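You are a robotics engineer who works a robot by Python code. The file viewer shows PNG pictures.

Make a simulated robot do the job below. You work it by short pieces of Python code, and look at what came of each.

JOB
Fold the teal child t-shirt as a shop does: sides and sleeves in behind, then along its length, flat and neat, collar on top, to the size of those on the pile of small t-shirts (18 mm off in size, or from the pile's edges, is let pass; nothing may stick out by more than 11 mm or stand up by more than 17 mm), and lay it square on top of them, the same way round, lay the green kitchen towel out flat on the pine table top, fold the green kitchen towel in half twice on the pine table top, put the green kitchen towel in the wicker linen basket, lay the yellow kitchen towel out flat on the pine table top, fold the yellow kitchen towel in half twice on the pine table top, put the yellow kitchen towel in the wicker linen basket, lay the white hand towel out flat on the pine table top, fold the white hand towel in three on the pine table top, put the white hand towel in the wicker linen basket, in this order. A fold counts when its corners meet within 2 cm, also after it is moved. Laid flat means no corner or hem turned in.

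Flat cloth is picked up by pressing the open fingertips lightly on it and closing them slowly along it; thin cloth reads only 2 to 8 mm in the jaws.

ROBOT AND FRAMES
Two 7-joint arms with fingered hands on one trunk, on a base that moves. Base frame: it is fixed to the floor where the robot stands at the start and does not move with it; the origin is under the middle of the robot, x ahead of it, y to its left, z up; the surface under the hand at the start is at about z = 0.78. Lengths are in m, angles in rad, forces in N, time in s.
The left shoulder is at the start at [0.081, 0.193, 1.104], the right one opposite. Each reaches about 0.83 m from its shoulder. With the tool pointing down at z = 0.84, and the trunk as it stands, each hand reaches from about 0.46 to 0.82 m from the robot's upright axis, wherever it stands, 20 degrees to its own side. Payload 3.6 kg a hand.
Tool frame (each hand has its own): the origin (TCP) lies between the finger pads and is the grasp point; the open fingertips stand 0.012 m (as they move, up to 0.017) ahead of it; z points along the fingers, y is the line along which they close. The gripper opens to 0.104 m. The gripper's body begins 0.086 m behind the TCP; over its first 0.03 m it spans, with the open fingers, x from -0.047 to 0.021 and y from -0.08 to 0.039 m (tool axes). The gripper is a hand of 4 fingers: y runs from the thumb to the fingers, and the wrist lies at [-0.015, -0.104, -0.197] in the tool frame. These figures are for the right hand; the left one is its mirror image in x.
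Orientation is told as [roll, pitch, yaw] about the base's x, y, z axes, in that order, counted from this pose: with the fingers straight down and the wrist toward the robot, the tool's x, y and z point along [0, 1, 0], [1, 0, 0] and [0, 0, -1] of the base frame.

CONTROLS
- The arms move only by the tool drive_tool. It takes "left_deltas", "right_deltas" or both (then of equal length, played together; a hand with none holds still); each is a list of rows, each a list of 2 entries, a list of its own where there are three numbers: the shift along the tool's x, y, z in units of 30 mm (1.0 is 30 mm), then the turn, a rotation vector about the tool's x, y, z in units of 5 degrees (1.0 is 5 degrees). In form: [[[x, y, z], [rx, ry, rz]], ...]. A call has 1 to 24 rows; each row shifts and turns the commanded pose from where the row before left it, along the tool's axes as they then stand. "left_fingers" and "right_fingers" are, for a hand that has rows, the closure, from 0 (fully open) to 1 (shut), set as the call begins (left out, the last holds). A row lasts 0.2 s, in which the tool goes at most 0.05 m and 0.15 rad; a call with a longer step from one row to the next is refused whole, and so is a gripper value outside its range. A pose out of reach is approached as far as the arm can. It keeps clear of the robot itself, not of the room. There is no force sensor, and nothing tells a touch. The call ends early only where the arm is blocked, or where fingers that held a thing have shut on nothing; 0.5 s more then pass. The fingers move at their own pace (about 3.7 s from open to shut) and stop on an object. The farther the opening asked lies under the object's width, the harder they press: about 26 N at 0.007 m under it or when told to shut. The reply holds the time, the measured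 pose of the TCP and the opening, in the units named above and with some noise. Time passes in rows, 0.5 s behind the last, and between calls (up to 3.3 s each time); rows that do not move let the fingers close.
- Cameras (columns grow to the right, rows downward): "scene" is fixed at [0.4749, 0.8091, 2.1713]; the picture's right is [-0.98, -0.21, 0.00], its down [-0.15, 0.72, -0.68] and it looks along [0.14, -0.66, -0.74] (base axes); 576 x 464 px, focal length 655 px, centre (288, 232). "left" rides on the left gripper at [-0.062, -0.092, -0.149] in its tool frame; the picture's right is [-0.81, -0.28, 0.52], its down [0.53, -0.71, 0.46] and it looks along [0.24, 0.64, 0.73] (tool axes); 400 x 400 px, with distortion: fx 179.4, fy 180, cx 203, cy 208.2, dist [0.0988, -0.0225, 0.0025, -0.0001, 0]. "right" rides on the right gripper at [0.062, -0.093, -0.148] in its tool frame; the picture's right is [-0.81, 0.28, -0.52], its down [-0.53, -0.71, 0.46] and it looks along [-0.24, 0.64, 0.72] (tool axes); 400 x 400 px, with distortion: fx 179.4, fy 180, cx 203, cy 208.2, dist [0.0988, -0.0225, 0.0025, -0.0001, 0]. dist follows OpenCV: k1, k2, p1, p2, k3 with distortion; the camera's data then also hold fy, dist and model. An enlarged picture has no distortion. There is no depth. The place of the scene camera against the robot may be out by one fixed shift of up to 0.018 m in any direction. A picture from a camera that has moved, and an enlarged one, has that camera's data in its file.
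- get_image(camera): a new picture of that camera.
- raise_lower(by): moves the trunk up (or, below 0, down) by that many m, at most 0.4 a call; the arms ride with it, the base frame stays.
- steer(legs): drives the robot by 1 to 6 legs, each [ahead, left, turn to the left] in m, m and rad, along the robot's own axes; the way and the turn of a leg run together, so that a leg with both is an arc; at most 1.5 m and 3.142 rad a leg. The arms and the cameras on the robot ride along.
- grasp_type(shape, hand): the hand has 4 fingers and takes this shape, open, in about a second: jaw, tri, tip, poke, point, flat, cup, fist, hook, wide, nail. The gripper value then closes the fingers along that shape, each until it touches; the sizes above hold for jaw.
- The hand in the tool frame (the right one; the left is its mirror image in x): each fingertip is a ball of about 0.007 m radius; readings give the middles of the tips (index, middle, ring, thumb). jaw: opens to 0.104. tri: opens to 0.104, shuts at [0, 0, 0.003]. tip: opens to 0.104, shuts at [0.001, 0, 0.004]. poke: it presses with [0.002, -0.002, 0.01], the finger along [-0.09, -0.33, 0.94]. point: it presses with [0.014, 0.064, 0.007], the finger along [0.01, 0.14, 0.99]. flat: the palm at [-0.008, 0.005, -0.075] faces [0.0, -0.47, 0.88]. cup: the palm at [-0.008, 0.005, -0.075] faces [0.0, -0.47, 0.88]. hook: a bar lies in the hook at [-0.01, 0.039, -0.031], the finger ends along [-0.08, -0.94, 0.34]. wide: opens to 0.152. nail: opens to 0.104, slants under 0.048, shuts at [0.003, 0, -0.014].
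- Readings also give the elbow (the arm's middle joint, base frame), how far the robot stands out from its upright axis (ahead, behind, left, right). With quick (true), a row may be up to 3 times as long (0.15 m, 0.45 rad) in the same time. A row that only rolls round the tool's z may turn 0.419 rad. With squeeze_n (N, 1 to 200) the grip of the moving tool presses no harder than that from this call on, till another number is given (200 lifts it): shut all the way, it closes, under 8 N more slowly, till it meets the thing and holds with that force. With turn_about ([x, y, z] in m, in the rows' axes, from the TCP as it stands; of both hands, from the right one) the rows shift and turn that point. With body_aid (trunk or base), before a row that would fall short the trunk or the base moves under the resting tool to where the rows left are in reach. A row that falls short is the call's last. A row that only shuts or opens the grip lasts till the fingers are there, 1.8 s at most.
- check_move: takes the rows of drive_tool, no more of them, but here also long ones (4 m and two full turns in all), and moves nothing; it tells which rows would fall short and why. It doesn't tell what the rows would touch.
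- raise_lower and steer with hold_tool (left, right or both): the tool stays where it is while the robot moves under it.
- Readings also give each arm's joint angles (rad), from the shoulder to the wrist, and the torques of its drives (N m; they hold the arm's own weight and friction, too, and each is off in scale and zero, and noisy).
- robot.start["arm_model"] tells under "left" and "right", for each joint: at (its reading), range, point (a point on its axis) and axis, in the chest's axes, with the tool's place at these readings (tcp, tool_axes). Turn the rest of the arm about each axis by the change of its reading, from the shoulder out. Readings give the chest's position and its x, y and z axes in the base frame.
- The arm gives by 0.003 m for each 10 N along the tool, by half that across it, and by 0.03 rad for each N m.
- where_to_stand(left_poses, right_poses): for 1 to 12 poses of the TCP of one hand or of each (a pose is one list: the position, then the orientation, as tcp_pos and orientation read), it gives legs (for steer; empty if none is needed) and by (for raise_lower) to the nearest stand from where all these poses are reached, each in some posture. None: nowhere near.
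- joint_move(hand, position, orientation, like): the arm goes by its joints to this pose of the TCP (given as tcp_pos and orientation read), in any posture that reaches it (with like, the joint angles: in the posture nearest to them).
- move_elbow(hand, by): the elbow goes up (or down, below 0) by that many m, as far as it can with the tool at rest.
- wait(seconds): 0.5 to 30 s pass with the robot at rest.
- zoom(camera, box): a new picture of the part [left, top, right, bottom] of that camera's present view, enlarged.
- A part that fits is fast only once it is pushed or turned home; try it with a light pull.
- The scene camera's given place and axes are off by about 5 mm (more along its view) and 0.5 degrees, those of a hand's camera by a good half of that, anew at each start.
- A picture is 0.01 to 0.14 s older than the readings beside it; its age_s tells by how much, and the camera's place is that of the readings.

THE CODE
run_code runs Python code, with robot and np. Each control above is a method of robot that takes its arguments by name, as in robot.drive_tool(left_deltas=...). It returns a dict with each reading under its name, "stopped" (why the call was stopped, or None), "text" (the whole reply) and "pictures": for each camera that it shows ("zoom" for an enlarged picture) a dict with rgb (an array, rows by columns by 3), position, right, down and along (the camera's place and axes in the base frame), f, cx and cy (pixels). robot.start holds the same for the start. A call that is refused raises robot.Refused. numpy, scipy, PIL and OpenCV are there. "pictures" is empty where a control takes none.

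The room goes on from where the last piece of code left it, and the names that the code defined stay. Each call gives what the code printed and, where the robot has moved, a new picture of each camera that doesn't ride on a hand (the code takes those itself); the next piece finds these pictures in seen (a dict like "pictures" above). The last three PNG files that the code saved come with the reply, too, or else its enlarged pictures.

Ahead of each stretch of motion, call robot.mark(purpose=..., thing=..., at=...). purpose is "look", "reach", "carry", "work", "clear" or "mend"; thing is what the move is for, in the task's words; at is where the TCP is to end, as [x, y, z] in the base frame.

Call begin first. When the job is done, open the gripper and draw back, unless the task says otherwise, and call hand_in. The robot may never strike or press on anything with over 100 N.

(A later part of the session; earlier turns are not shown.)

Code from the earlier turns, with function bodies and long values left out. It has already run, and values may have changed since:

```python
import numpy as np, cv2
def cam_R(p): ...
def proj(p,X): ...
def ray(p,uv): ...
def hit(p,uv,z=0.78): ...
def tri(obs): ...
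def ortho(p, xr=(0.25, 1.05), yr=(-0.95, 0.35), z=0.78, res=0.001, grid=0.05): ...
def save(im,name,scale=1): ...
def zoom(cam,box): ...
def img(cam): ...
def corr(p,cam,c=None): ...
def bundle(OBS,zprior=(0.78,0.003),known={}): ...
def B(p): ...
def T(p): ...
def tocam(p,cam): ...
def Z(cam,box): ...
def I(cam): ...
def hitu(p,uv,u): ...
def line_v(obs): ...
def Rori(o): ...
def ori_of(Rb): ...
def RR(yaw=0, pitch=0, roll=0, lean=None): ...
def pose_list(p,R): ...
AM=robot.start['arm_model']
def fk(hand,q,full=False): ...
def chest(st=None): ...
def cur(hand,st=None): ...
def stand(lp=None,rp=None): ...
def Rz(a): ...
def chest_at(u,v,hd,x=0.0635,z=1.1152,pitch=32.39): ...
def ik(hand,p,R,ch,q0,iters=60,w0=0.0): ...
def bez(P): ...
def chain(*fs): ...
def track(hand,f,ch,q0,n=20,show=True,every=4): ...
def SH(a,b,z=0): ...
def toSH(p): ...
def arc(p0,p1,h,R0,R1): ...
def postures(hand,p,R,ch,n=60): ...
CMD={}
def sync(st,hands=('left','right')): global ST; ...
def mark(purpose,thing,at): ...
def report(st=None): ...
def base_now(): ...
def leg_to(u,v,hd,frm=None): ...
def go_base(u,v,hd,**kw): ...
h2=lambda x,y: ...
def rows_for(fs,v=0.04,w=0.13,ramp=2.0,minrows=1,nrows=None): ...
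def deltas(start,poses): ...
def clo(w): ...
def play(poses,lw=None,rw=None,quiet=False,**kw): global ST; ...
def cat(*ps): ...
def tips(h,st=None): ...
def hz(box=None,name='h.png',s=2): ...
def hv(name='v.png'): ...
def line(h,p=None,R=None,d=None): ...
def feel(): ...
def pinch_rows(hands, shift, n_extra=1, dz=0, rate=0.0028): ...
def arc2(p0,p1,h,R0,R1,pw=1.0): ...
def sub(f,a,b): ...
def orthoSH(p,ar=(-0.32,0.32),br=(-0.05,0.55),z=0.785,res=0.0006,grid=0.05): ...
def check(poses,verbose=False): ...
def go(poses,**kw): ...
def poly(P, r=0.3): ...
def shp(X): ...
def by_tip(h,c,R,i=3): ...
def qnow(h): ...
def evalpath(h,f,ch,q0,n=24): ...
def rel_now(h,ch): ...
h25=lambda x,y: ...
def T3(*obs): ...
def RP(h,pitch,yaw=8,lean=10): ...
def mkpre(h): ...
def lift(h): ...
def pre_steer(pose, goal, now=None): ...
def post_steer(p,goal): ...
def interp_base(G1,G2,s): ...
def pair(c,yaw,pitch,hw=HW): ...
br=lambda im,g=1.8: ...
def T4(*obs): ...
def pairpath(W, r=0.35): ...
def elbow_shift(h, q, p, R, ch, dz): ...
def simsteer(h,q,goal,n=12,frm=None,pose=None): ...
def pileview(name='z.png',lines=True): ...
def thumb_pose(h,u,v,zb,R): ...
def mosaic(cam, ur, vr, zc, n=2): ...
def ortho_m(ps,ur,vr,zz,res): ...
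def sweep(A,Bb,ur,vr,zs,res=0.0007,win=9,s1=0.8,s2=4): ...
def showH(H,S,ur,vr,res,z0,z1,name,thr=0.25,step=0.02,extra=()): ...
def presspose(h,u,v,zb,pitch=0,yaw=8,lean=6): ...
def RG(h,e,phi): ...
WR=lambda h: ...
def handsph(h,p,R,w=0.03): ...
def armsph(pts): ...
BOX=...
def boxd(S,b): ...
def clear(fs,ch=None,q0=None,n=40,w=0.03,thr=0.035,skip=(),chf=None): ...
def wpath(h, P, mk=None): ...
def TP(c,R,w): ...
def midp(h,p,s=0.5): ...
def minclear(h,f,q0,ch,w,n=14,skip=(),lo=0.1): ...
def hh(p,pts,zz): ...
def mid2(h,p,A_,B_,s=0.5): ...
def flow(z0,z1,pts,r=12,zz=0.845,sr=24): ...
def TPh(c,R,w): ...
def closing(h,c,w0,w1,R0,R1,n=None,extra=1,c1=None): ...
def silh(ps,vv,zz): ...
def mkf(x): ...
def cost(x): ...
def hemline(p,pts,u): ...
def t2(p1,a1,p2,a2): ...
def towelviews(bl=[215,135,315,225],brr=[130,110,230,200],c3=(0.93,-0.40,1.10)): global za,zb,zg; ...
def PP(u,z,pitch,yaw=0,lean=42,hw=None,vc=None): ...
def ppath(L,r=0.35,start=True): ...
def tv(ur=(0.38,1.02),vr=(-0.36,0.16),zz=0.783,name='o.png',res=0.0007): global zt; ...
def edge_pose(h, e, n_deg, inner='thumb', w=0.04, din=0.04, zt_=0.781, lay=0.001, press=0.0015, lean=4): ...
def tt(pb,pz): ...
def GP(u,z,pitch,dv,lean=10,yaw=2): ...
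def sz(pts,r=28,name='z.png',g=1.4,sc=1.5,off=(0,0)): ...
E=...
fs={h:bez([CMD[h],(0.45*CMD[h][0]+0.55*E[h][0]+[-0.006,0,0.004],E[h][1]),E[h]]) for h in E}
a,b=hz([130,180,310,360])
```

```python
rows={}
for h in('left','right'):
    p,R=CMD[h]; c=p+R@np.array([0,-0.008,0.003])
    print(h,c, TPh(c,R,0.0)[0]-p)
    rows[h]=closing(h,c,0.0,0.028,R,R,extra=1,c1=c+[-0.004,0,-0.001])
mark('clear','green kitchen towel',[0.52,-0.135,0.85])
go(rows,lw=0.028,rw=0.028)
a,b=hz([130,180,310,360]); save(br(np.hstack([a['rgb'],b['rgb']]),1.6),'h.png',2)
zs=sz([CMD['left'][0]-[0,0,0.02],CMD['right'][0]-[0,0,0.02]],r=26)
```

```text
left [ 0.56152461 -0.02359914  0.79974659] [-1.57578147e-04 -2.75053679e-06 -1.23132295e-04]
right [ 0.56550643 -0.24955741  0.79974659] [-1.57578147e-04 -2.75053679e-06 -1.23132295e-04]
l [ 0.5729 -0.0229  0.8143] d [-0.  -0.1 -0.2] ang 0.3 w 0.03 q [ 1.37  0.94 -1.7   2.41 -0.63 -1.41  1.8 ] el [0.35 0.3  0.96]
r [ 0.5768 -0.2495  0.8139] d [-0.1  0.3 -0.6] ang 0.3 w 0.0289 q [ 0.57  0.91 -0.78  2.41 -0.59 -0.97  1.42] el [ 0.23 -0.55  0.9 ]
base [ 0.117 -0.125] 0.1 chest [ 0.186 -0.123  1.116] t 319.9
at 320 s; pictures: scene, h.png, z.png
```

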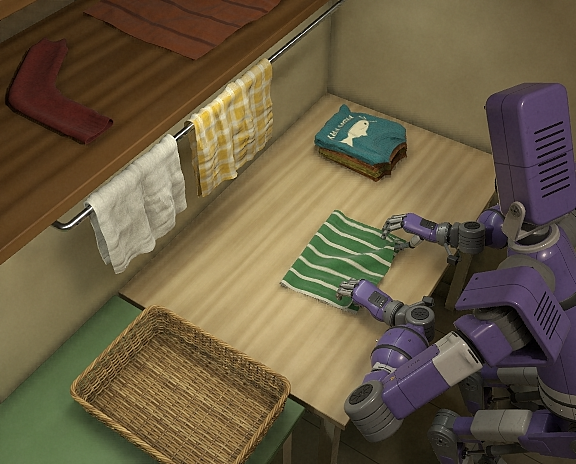

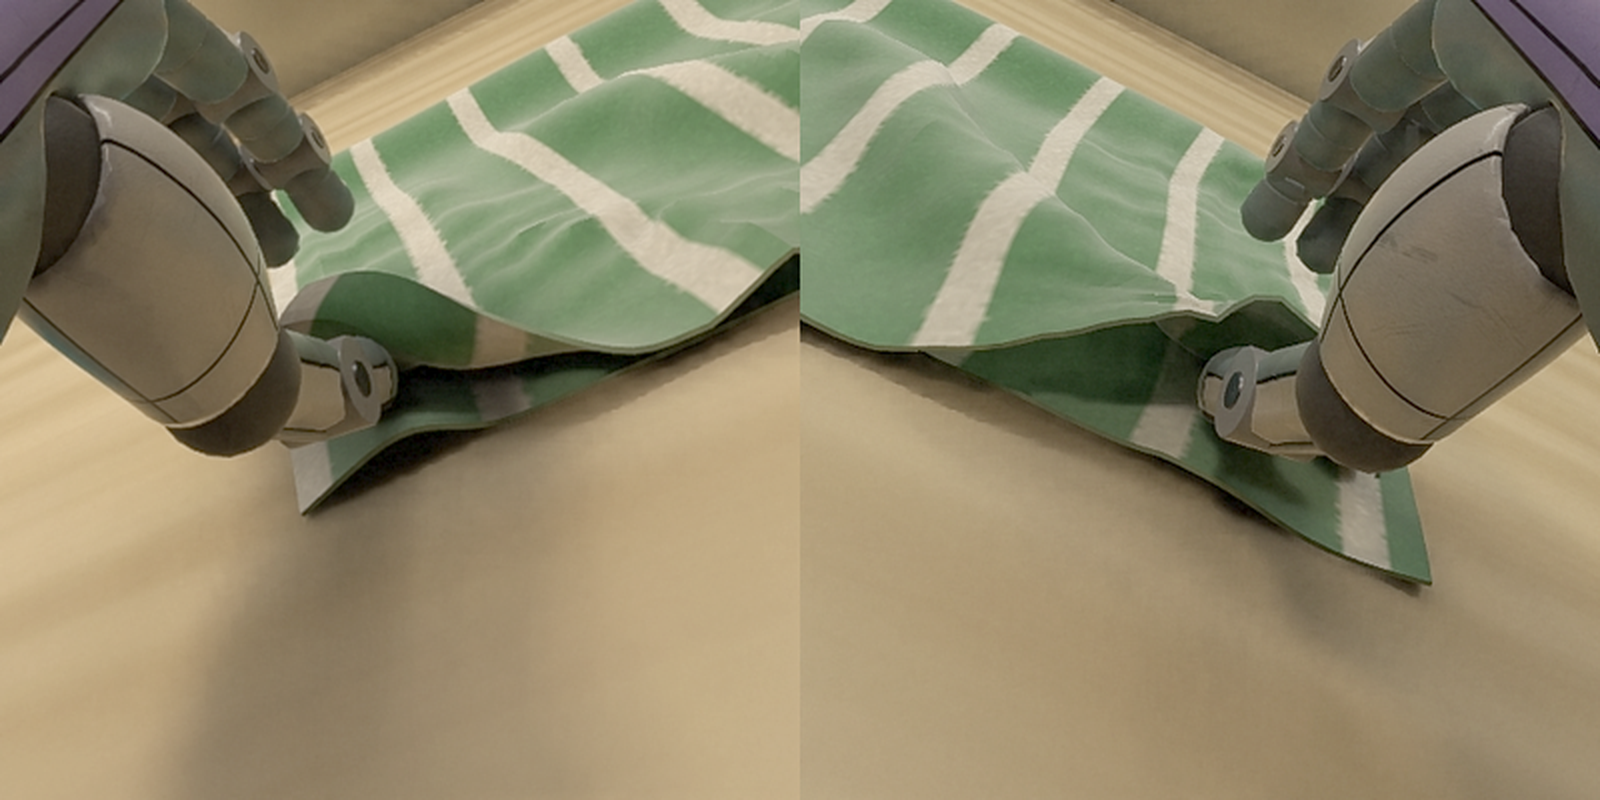

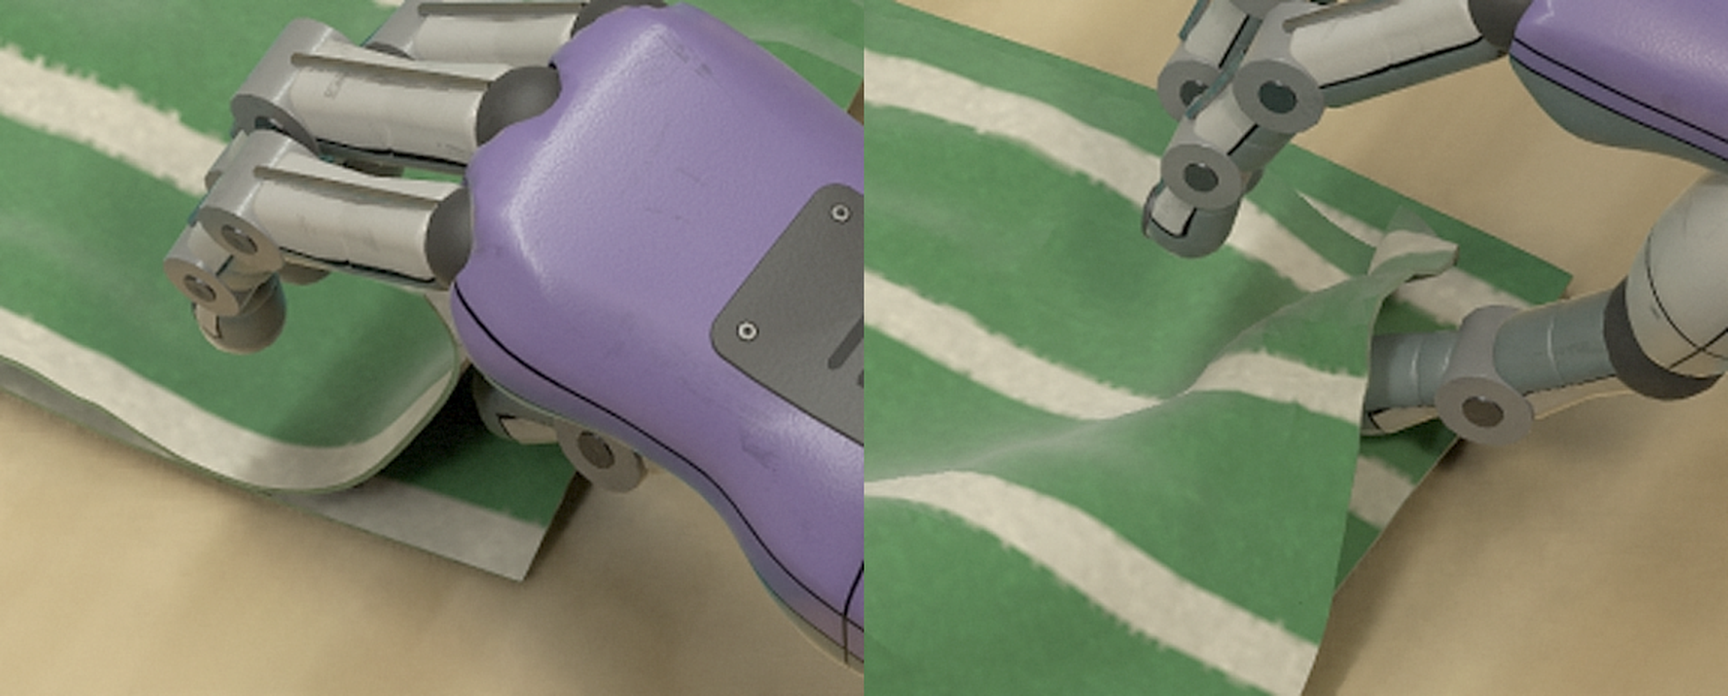

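```python
E1={h:(CMD[h][0]+[-0.032,0,0.003],Rz(1)@RP(h,26,0,10)) for h in CMD}
E2={h:(CMD[h][0]+[-0.05,0,0.05],Rz(1)@RP(h,12,0,10)) for h in CMD}
fs=ppath([E1,E2])
clear(fs,skip=('green',),w=0.03)
go(rows_for(fs,v=0.025))
a,b=hz([130,130,330,330]); save(br(np.hstack([a['rgb'],b['rgb']]),1.5),'h.png',2)
zs=sz([[0.57,-0.01,0.79],[0.57,-0.28,0.79]],r=22)
tv((0.48,0.86),(-0.36,0.08),0.785,name='t.png',res=0.0005)
```

```text
left err 0.046 margin 0.02 (0.3, 4) q [ 2.27  0.84 -2.08  2.49  0.44 -1.31  1.99] el [0.43 0.28 1.12] | table 0.011@0.00#3
right err 0.046 margin 0.02 (0.28, 4) q [ 1.13  0.97 -0.83  2.49  0.45 -1.4   1.22] el [ 0.32 -0.56  0.95] | table 0.011@0.00#3
  arms apart 0.100@0.00 #12 #12
left hand would fall short: row 3, 4, 5, 6 (row 3: joint 4 at its end (1 is at the shoulder); short by 0.013 m and 0.087 rad; the last pose is in reach with the trunk moved by 0.1 m; with body_aid the robot looks for a place from which the rows are in reach)
right hand would fall short: row 3, 4, 5, 6 (row 3: joint 4 at its end (1 is at the shoulder); short by 0.014 m and 0.087 rad; the last pose is in reach with the trunk moved by 0.1 m; with body_aid the robot looks for a place from which the rows are in reach)
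Traceback (most recent call last):
  File "code170", line 5, in <module>
    go(rows_for(fs,v=0.025))
    ~~^^^^^^^^^^^^^^^^^^^^^^
  File "code28", line 9, in go
    if not check(poses): raise RuntimeError('not in reach')
                         ^^^^^^^^^^^^^^^^^^^^^^^^^^^^^^^^^^
RuntimeError: not in reach
at 320 s; pictures: scene
```

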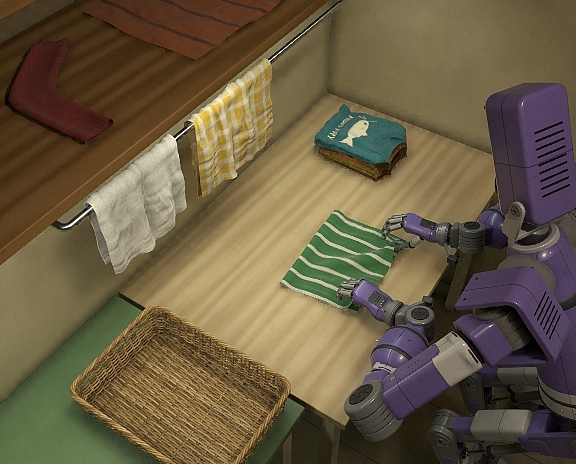

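```python
print({k:v for k,v in BOX.items()})
print(np.array(AM['left']['range']).T, np.array(AM['right']['range']).T)
```

```text
{'table': ([0.418, -0.8, 0.74], [1.113, 0.281, 0.781]), 'pile': ([0.71, -0.685, 0.78], [0.97, -0.478, 0.868]), 'wallR': ([-1, -2, 0], [2, -0.805, 3]), 'wallB': ([1.113, -2, 0], [2, 2, 3]), 'shelf': ([0.735, -0.8, 1.53], [1.2, 0.9, 1.57]), 'rail': ([0.935, -0.65, 1.28], [0.955, 0.5, 1.3]), 'green': ([0.918, -0.556, 1.05], [0.97, -0.262, 1.3]), 'yellow': ([0.918, -0.192, 1.055], [0.97, 0.1, 1.3]), 'white': ([0.918, 0.155, 1.08], [0.97, 0.4, 1.3]), 'bskR': ([0.55, 0.3, 0.78], [0.95, 0.32, 0.885]), 'bskL': ([0.55, 0.585, 0.78], [0.95, 0.605, 0.885]), 'bskN': ([0.545, 0.3, 0.78], [0.565, 0.605, 0.885]), 'bskF': ([0.935, 0.3, 0.78], [0.955, 0.605, 0.885])}
[[-1.15192 -0.40143 -2.56563  0.03491 -2.86234 -2.00713 -3.00197]
 [ 2.96706  2.56563  2.56563  2.51327  2.86234  2.00713  3.00197]] [[-1.15192 -0.40143 -2.56563  0.03491 -2.86234 -2.00713 -3.00197]
 [ 2.96706  2.56563  2.56563  2.51327  2.86234  2.00713  3.00197]]
at 320 s; pictures: none, as the robot has not moved
```

```python
zs=sz([[0.575,-0.275,0.795]],r=14,sc=1.7)
z=zs[0]
b=Z('right',[195,215,285,305]); save(br(b['rgb'],1.8),'h.png',2)
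a=Z('left',[300,170,400,270]); save(br(a['rgb'],1.5),'l.png',2)
```

```text
at 320 s; pictures: z.png, h.png, l.png
```

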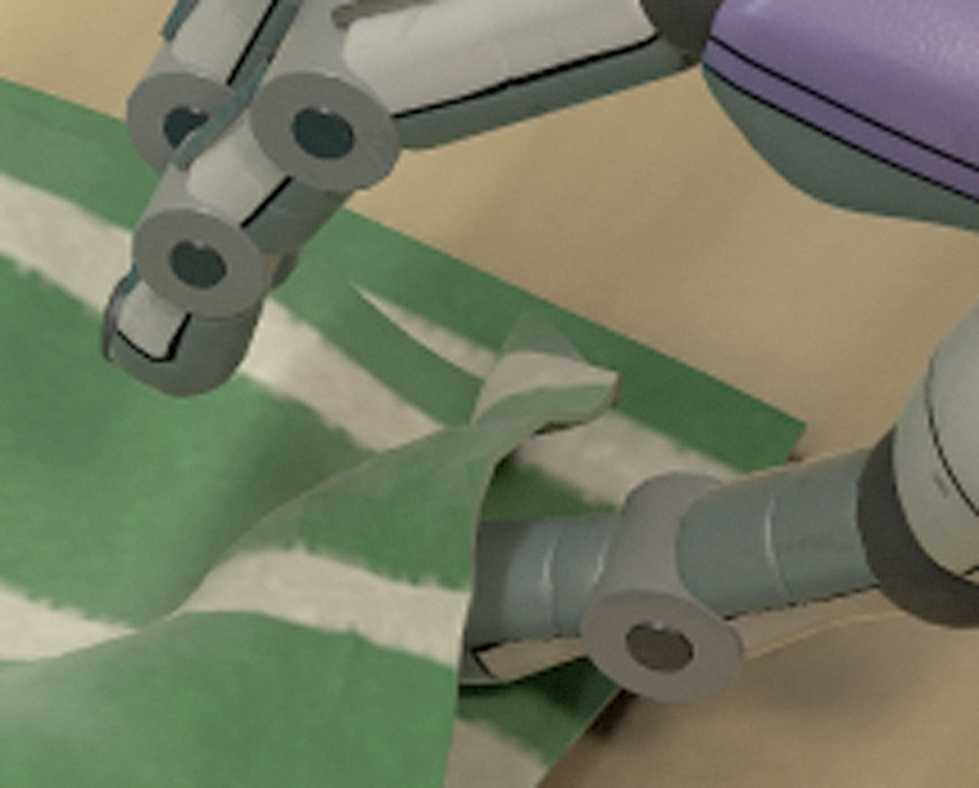

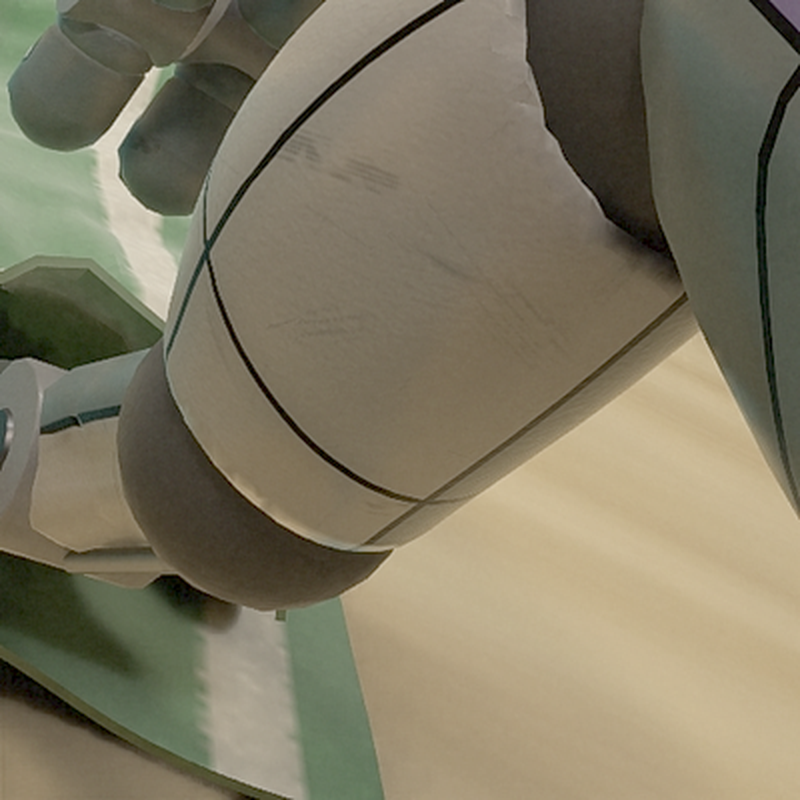

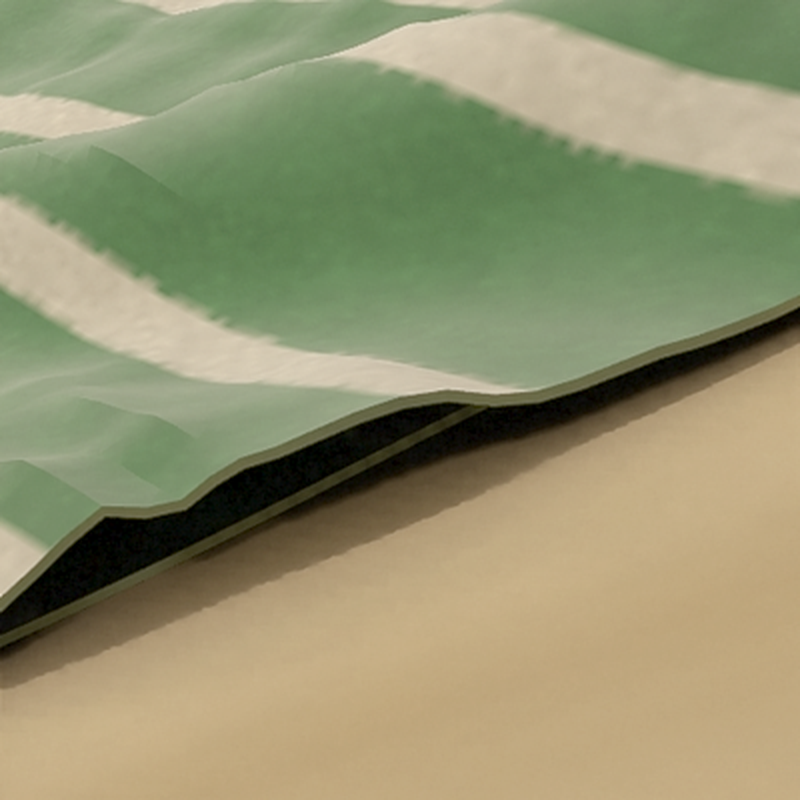

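```python
for nm,pz,pb in [('tip a',(525,315),(281,620)),('tip b',(618,385),(281,620)),('tip c',(535,435),(281,620)),('hem peak',(490,465),(80,260)),('hem peak2',(470,560),(40,260))]:
    print(nm,T4((b,(pb[0]/2,pb[1]/2)),(z,(pz[0]/1.7,pz[1]/1.7))))
for zz in (0.785,0.795,0.805):
    print(zz,hit(z,np.array([[525,315],[618,385],[535,435],[490,465],[465,600],[805,425]])/1.7,zz).round(3)[:,:2].tolist())
print(tips('right').round(4))
```

```text
tip a (array([ 0.5804, -0.2927,  0.786 ]), [[9.0, -2.3], [-4.7, 11.7]])
tip b (array([ 0.5662, -0.2852,  0.793 ]), [[2.7, -0.7], [-1.3, 3.3]])
tip c (array([ 0.5733, -0.2855,  0.7862]), [[-14.2, 3.5], [7.2, -17.7]])
hem peak (array([ 0.5639, -0.2447,  0.821 ]), [[-1.1, 0.3], [0.4, -1.3]])
hem peak2 (array([ 0.5618, -0.2386,  0.8178]), [[-14.8, 4.6], [5.2, -17.6]])
0.785 [[0.581, -0.297], [0.569, -0.293], [0.573, -0.282], [0.575, -0.276], [0.568, -0.257], [0.55, -0.299]]
0.795 [[0.578, -0.288], [0.566, -0.284], [0.57, -0.273], [0.572, -0.267], [0.565, -0.249], [0.547, -0.29]]
0.805 [[0.575, -0.279], [0.563, -0.275], [0.567, -0.265], [0.569, -0.258], [0.562, -0.24], [0.544, -0.281]]
[[ 0.5948 -0.2416  0.8252]
 [ 0.5969 -0.2592  0.822 ]
 [ 0.5981 -0.2753  0.8236]
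 [ 0.5612 -0.2489  0.7982]]
at 320 s; pictures: none, as the robot has not moved
```

```python
R=CMD['right'][1]; c=np.array([0.5612,-0.2489,0.7985]); c1=np.array([0.563,-0.269,0.797])
mark('mend','green kitchen towel',[0.55,-0.28,0.805])
f={'right':line('right',TPh(c1,R,0.028)[0],R),'left':bez([CMD['left'],(CMD['left'][0]+[-0.025,0,0.002],Rz(1)@RP('left',44,0,10)),(CMD['left'][0]+[-0.045,0.0,0.012],Rz(1)@RP('left',50,0,10))])}
clear(f,skip=('green',),w=0.028)
go(rows_for(f,v=0.015))
a,b=hz([130,180,310,360]); save(br(np.hstack([a['rgb'],b['rgb']]),1.6),'h.png',2)
zs=sz([[0.565,-0.01,0.795],[0.575,-0.275,0.795]],r=17)
```

```text
right err 0.0 margin 0.1 (0.0, 4) q [ 0.54  0.98 -0.74  2.4  -0.59 -0.92  1.48] el [ 0.22 -0.56  0.92] | table 0.009@1.00#3
left err 0.0 margin 0.08 (0.8, 4) q [ 1.23  0.93 -1.82  2.43 -1.07 -1.53  1.83] el [0.33 0.3  0.94] | table 0.011@0.00#3
  arms apart 0.100@0.00 #12 #12
l [ 0.5282 -0.0227  0.8256] d [ 0.3  0.1 -0.9] ang 0.3 w 0.03 q [ 1.24  0.93 -1.83  2.43 -1.06 -1.54  1.83] el [0.33 0.3  0.94]
r [ 0.5783 -0.2691  0.812 ] d [-0.1  0.2 -0.7] ang 0.2 w 0.0289 q [ 0.54  0.98 -0.73  2.4  -0.59 -0.92  1.48] el [ 0.22 -0.56  0.92]
base [ 0.117 -0.125] 0.1 chest [ 0.186 -0.123  1.116] t 321.6
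at 322 s; pictures: scene, h.png, z.png
```

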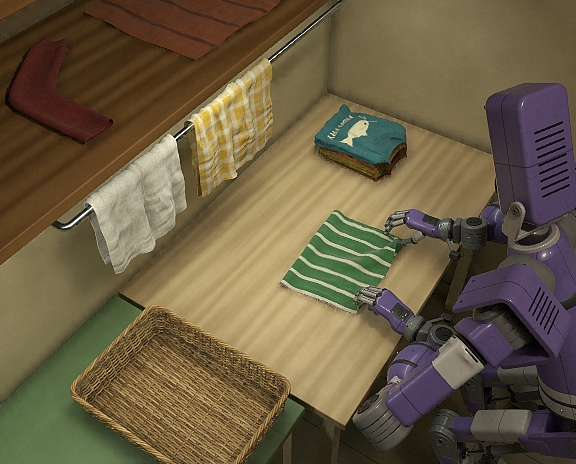

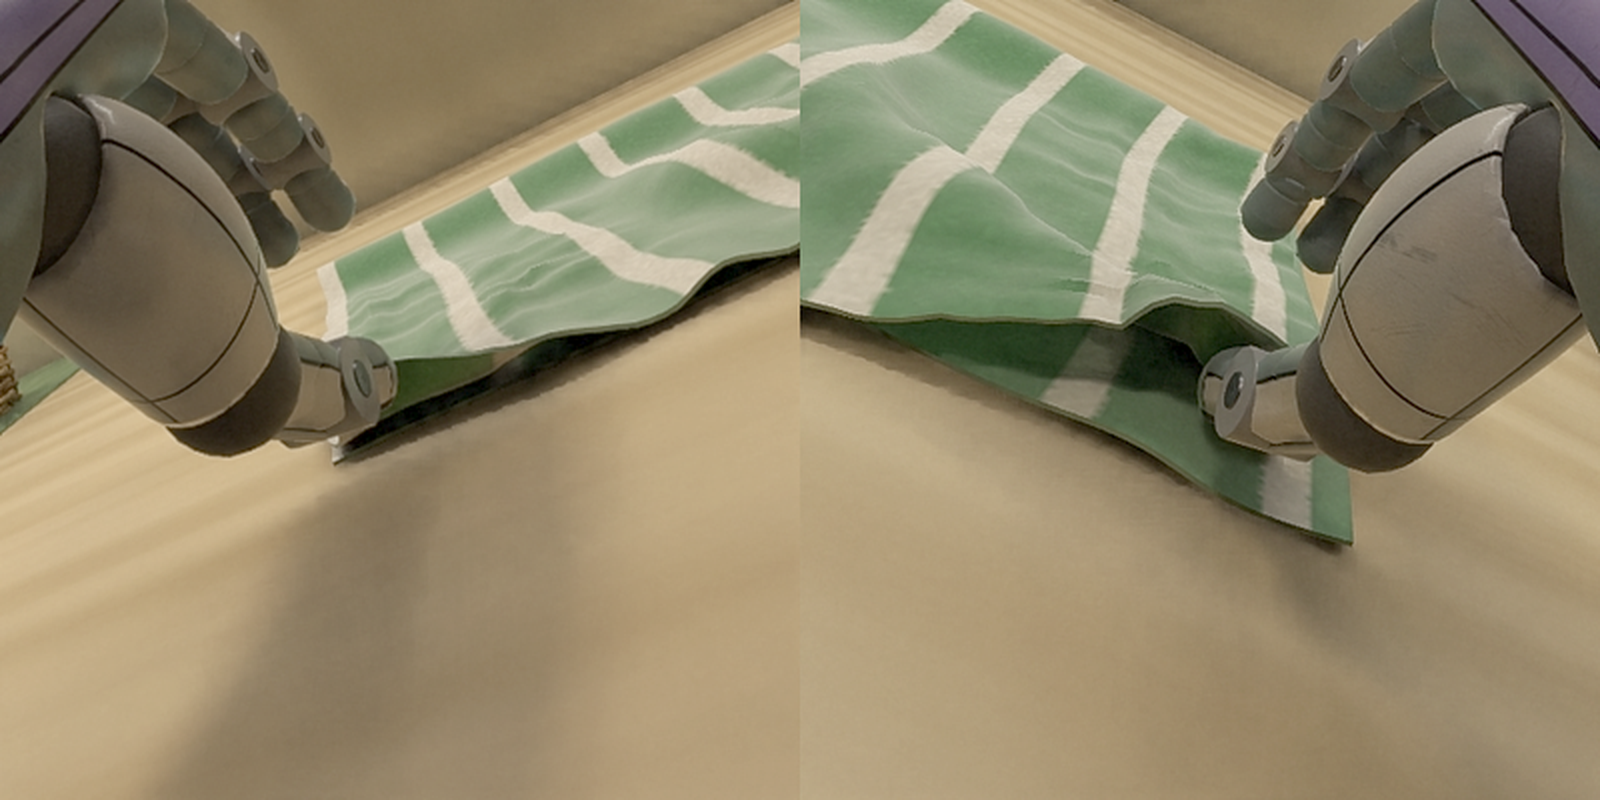

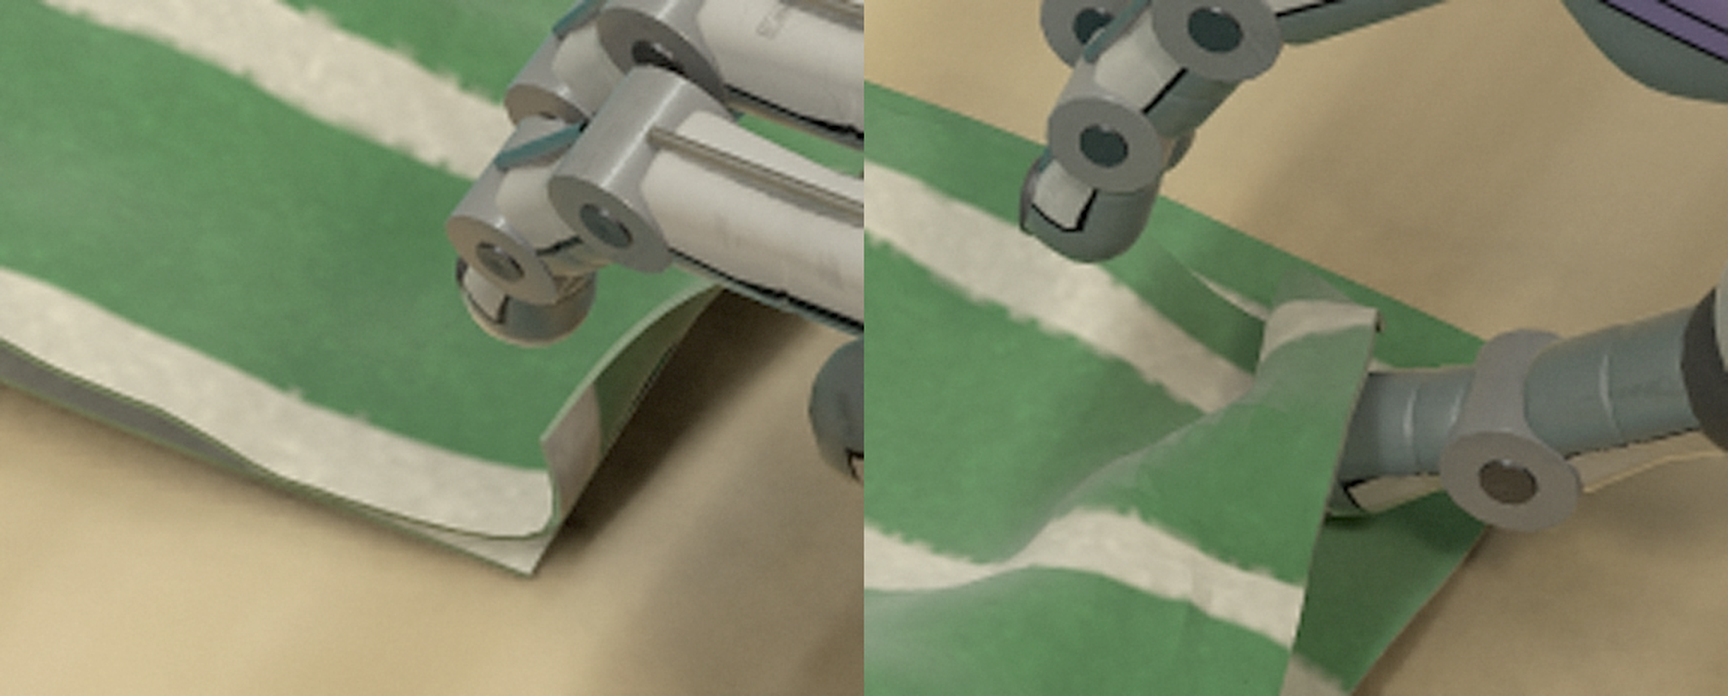

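```python
c2=c1+[0.003,0,0.0]
go({'right':closing('right',c1,0.028,0.0,R,R,extra=2,c1=c2)},rw=0.0)
feel()
R2=Rz(1)@RP('right',46,0,10)
f={'right':line('right',CMD['right'][0]+[-0.012,-0.012,0.002],R2)}
go(rows_for(f,v=0.01,minrows=3))
b=Z('right',[110,180,280,350]); save(br(b['rgb'],1.6),'h.png',2)
zs=sz([[0.575,-0.275,0.795]],r=20)
```

```text
l [ 0.5283 -0.0227  0.8256] d [ 0.5  0.1 -0.9] ang 0.3 w 0.03 q [ 1.24  0.93 -1.83  2.43 -1.06 -1.54  1.83] el [0.33 0.3  0.94]
r [ 0.5705 -0.2693  0.8033] d [ 0.2  0.1 -0.8] ang 0.3 w 0.0 q [ 0.5   0.98 -0.73  2.4  -0.64 -0.9   1.51] el [ 0.21 -0.56  0.91]
base [ 0.117 -0.125] 0.1 chest [ 0.186 -0.123  1.116] t 323.5
l tips [[-6.8, 20.8, 4.4], [11.6, 20.9, 2.2], [28.0, 22.1, 1.0], [0.7, -22.5, 3.3]] tq [6.86, 3.95, 2.73, 4.84, -0.72, -0.14, 0.09] tipz [0.8325 0.8319 0.8318 0.7992]
r tips [[5.0, 3.1, 4.4], [-11.4, 1.9, 4.0], [-26.9, 0.1, 0.2], [-1.7, -7.4, 3.9]] tq [4.24, 5.73, 3.14, 6.41, -0.71, 0.23, 0.11] tipz [0.7955 0.7928 0.7926 0.7885]
l [ 0.5283 -0.0227  0.8257] d [ 0.5  0.1 -0.8] ang 0.3 w 0.03 q [ 1.24  0.93 -1.83  2.43 -1.06 -1.54  1.83] el [0.33 0.3  0.94]
r [ 0.559  -0.2821  0.8056] d [ 0.7 -0.6 -0.5] ang 0.1 w 0.0 q [ 0.35  0.99 -0.7   2.36 -0.99 -0.85  1.73] el [ 0.19 -0.57  0.92]
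base [ 0.117 -0.125] 0.1 chest [ 0.186 -0.123  1.116] t 324.9
at 325 s; pictures: scene, h.png, z.png
```

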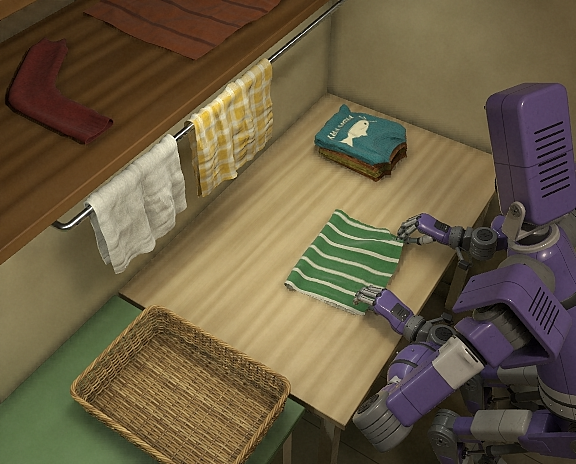

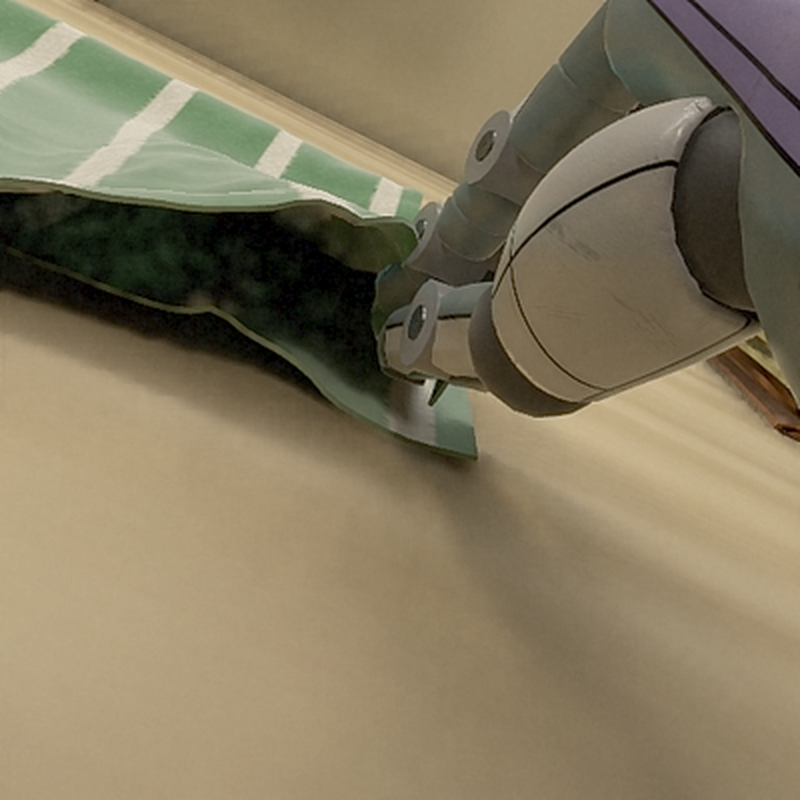

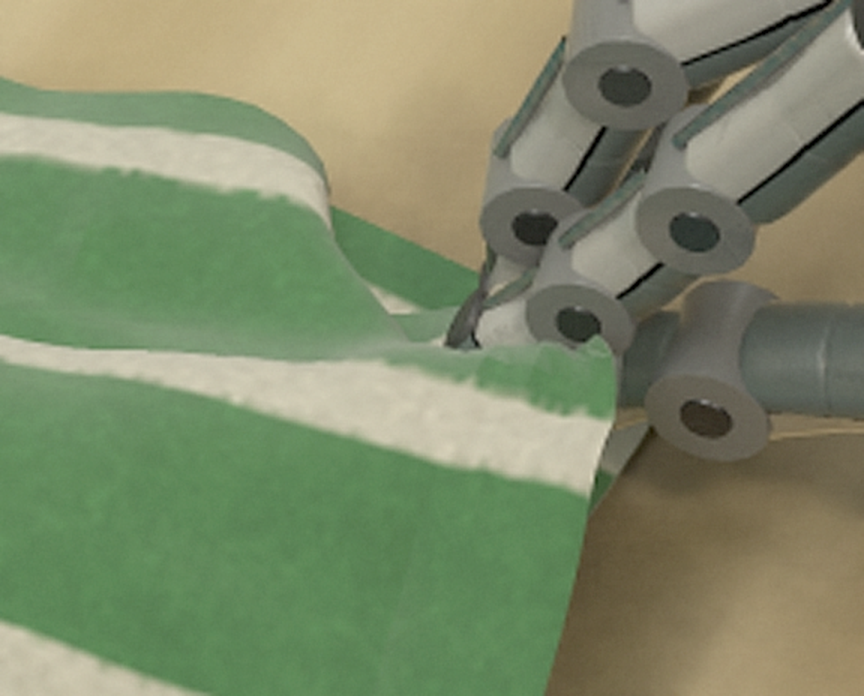

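```python
tv((0.48,0.86),(-0.38,0.08),0.785,name='t.png',res=0.0005)
a=Z('left',[200,150,400,350]); save(br(a['rgb'],1.5),'l.png',2)
```

```text
at 325 s; pictures: t.png, l.png
```

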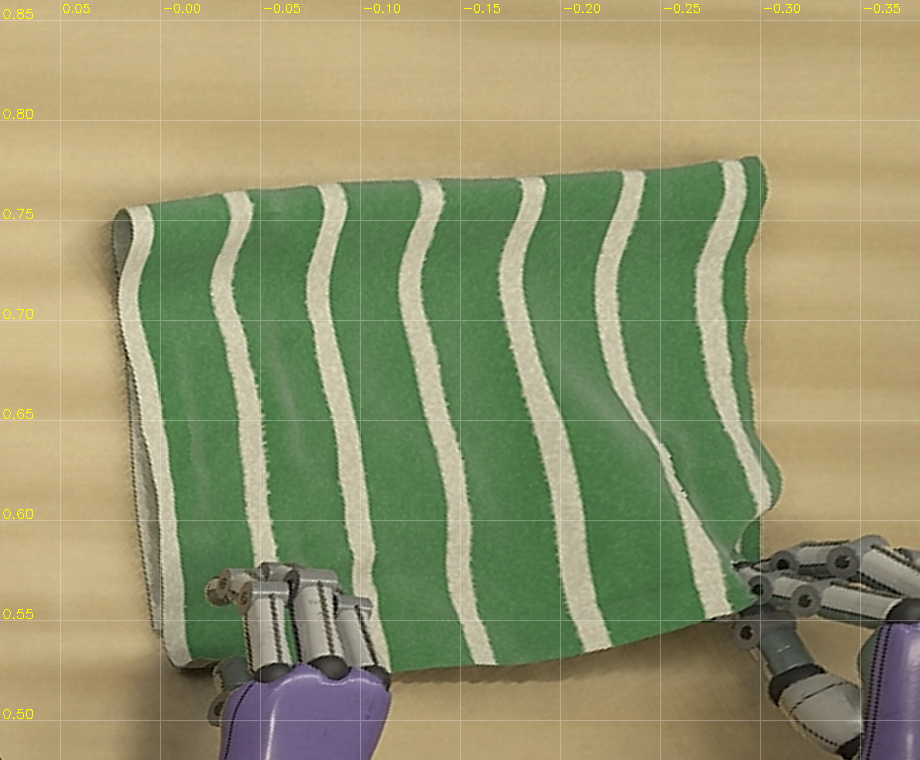

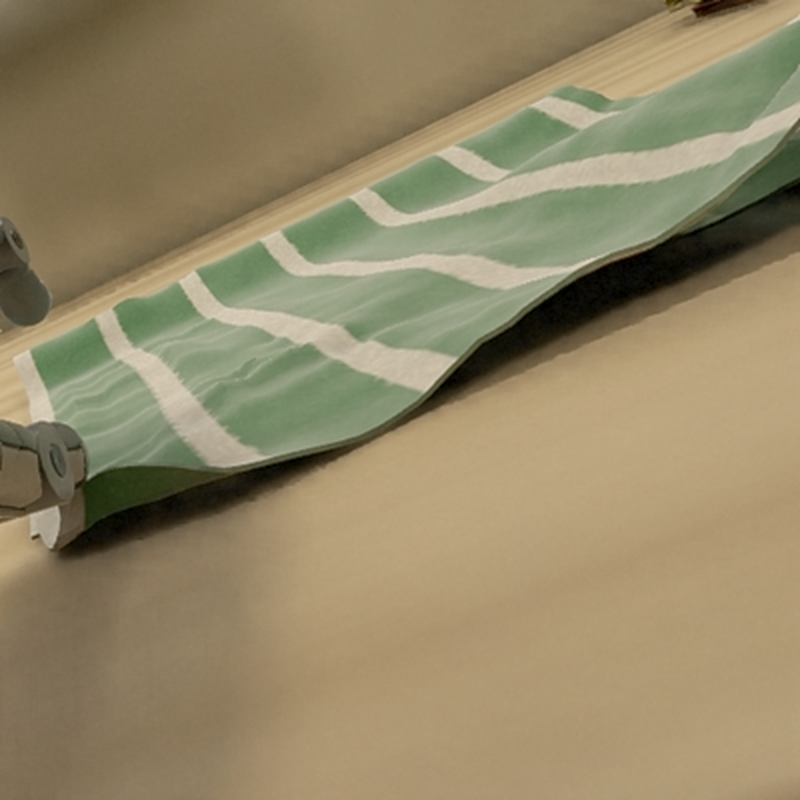

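```python
zs=sz([[0.54,-0.012,0.795],[0.575,-0.29,0.80]],r=16)
a=Z('left',[190,215,290,315]); b=Z('right',[150,215,250,315]); save(br(np.hstack([a['rgb'],b['rgb']]),1.7),'h.png',2)
print(tips('left').round(4))
```

```text
[[ 0.5443 -0.0299  0.8396]
 [ 0.5448 -0.0113  0.839 ]
 [ 0.5465  0.0051  0.8389]
 [ 0.5164 -0.0227  0.8063]]
at 325 s; pictures: z.png, h.png
```

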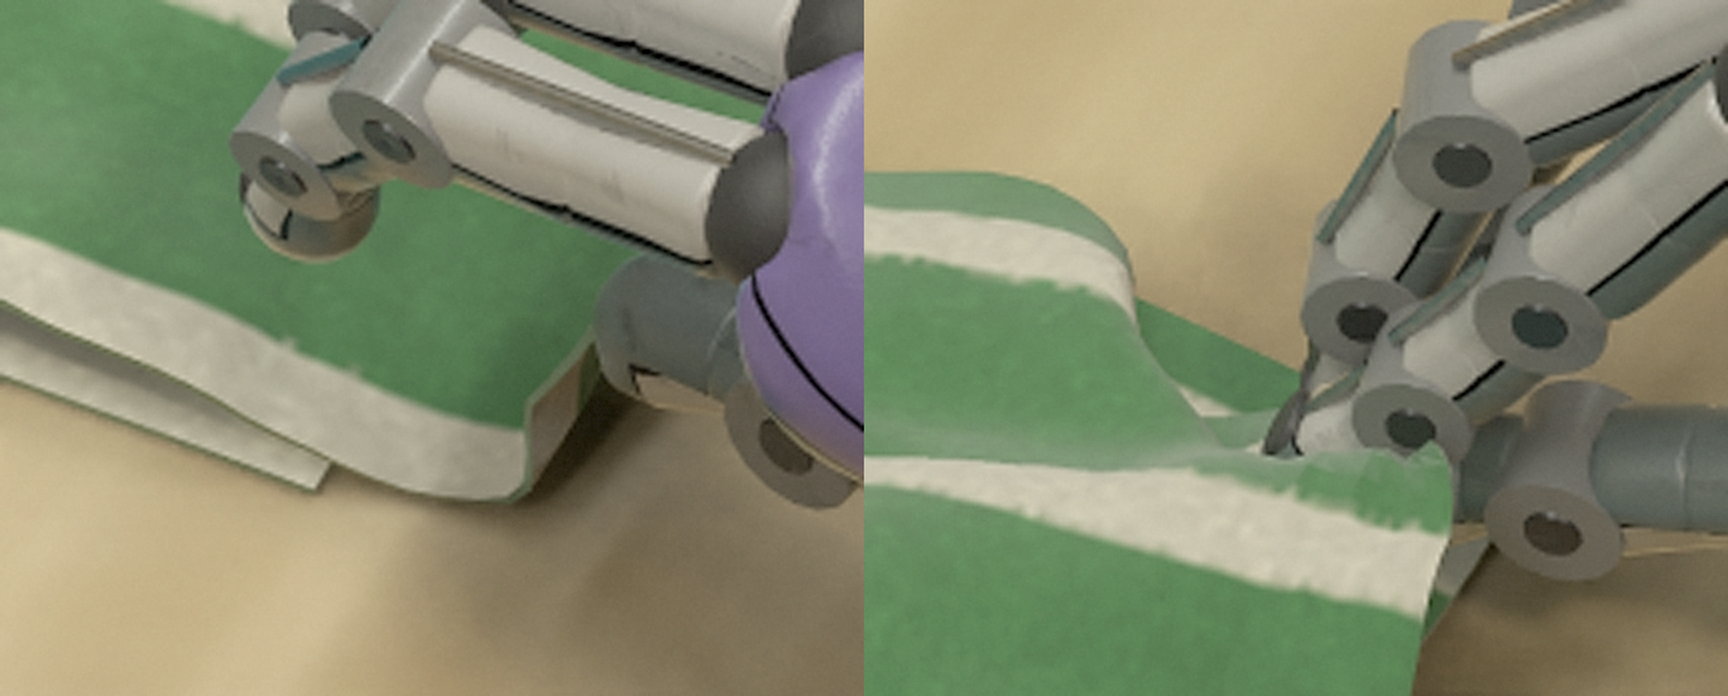

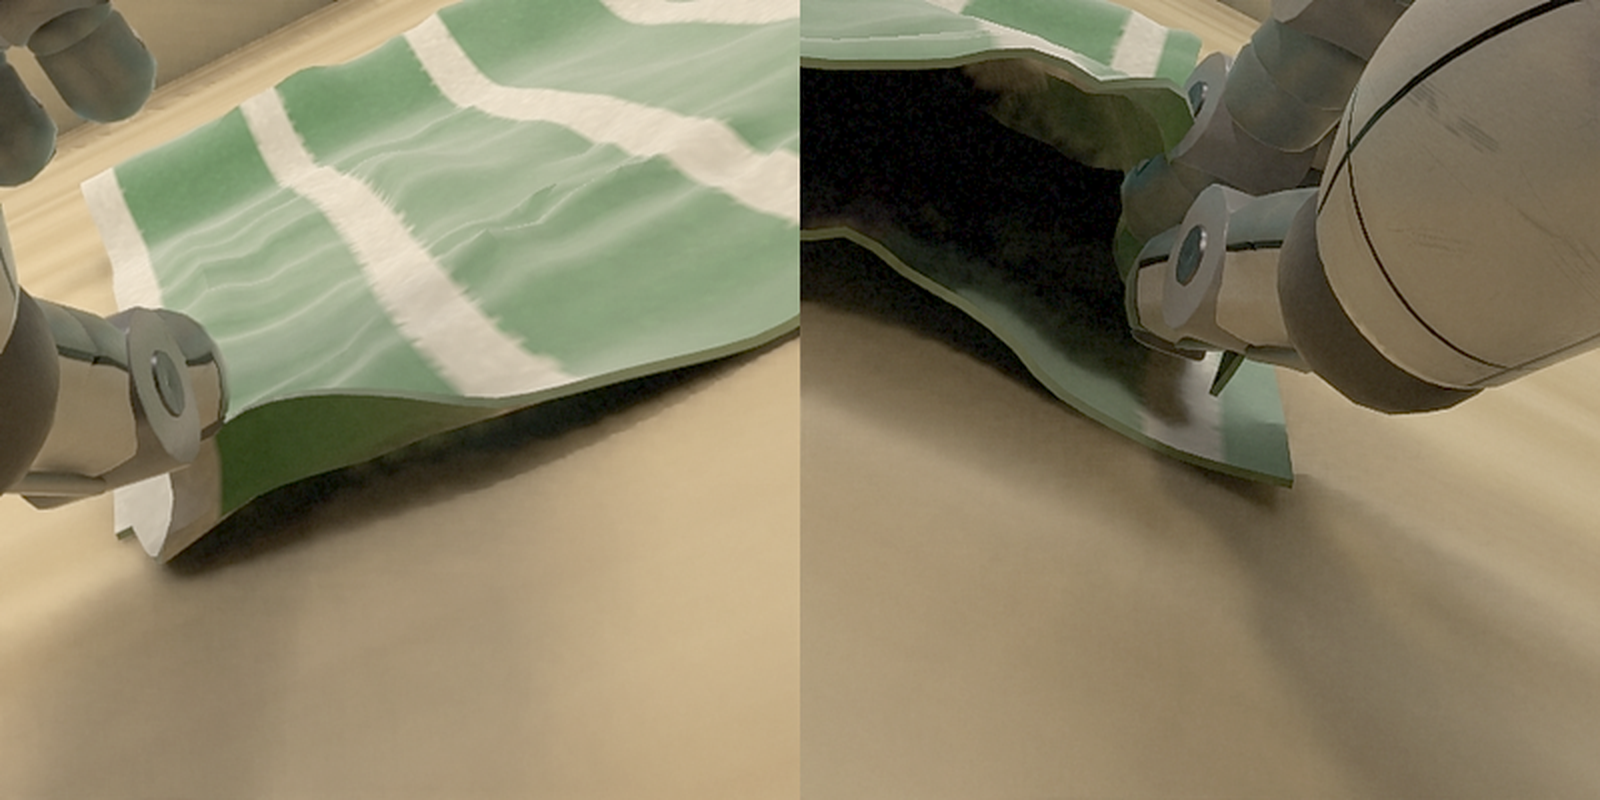

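```python
mark('mend','green kitchen towel',[0.53,-0.016,0.797])
go_base(0.04,-0.13,0,hold_tool='both')
RL=Rz(0)@RP('left',22,0,8)
cL=np.array([0.515,-0.016,0.7905])
pe=TPh(cL,RL,0.03)
f={'left':bez([CMD['left'],(pe[0]+[-0.002,0,0.022],RL),pe])}
clear(f,skip=('green',),w=0.03)
go(rows_for(f,v=0.015))
zs=sz([[0.54,-0.012,0.795],[0.575,-0.29,0.80]],r=16)
a=Z('left',[170,190,280,300]); b=Z('right',[150,215,250,315]); save(br(np.hstack([a['rgb'],b['rgb']]),1.7),'h.png',2)
print(tips('left').round(4))
```

```text
l [ 0.5265 -0.0234  0.8258] d [0. 0. 0.] ang 0.0 w 0.03 q [ 1.37  0.92 -1.72  2.28 -0.87 -1.37  1.9 ] el [0.27 0.29 0.96]
r [ 0.5576 -0.2823  0.8056] d [0. 0. 0.] ang 0.0 w 0.0 q [ 0.61  0.87 -0.71  2.18 -0.77 -0.74  1.6 ] el [ 0.15 -0.55  0.89]
base [ 0.043 -0.129] -0.3 chest [ 0.107 -0.129  1.117] t 327.3
left err 0.0 margin 0.15 (0.43, 4) q [ 1.58  0.96 -1.62  2.32 -0.06 -1.25  1.7 ] el [0.3 0.3 1. ] | table 0.003@1.00#3
l [ 0.535  -0.0151  0.8018] d [0.  0.5 0. ] ang 0.3 w 0.03 q [ 1.57  0.96 -1.6   2.32 -0.06 -1.25  1.69] el [0.3 0.3 1. ]
r [ 0.5574 -0.2824  0.8056] d [-0.2 -0.1  0. ] ang 0.0 w 0.0 q [ 0.61  0.87 -0.71  2.18 -0.77 -0.74  1.6 ] el [ 0.15 -0.55  0.89]
base [ 0.043 -0.129] -0.3 chest [ 0.107 -0.129  1.117] t 329.1
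[[ 0.5557 -0.0224  0.8064]
 [ 0.5558 -0.0038  0.806 ]
 [ 0.5573  0.0126  0.8054]
 [ 0.5154 -0.015   0.7903]]
at 329 s; pictures: scene, z.png, h.png
```

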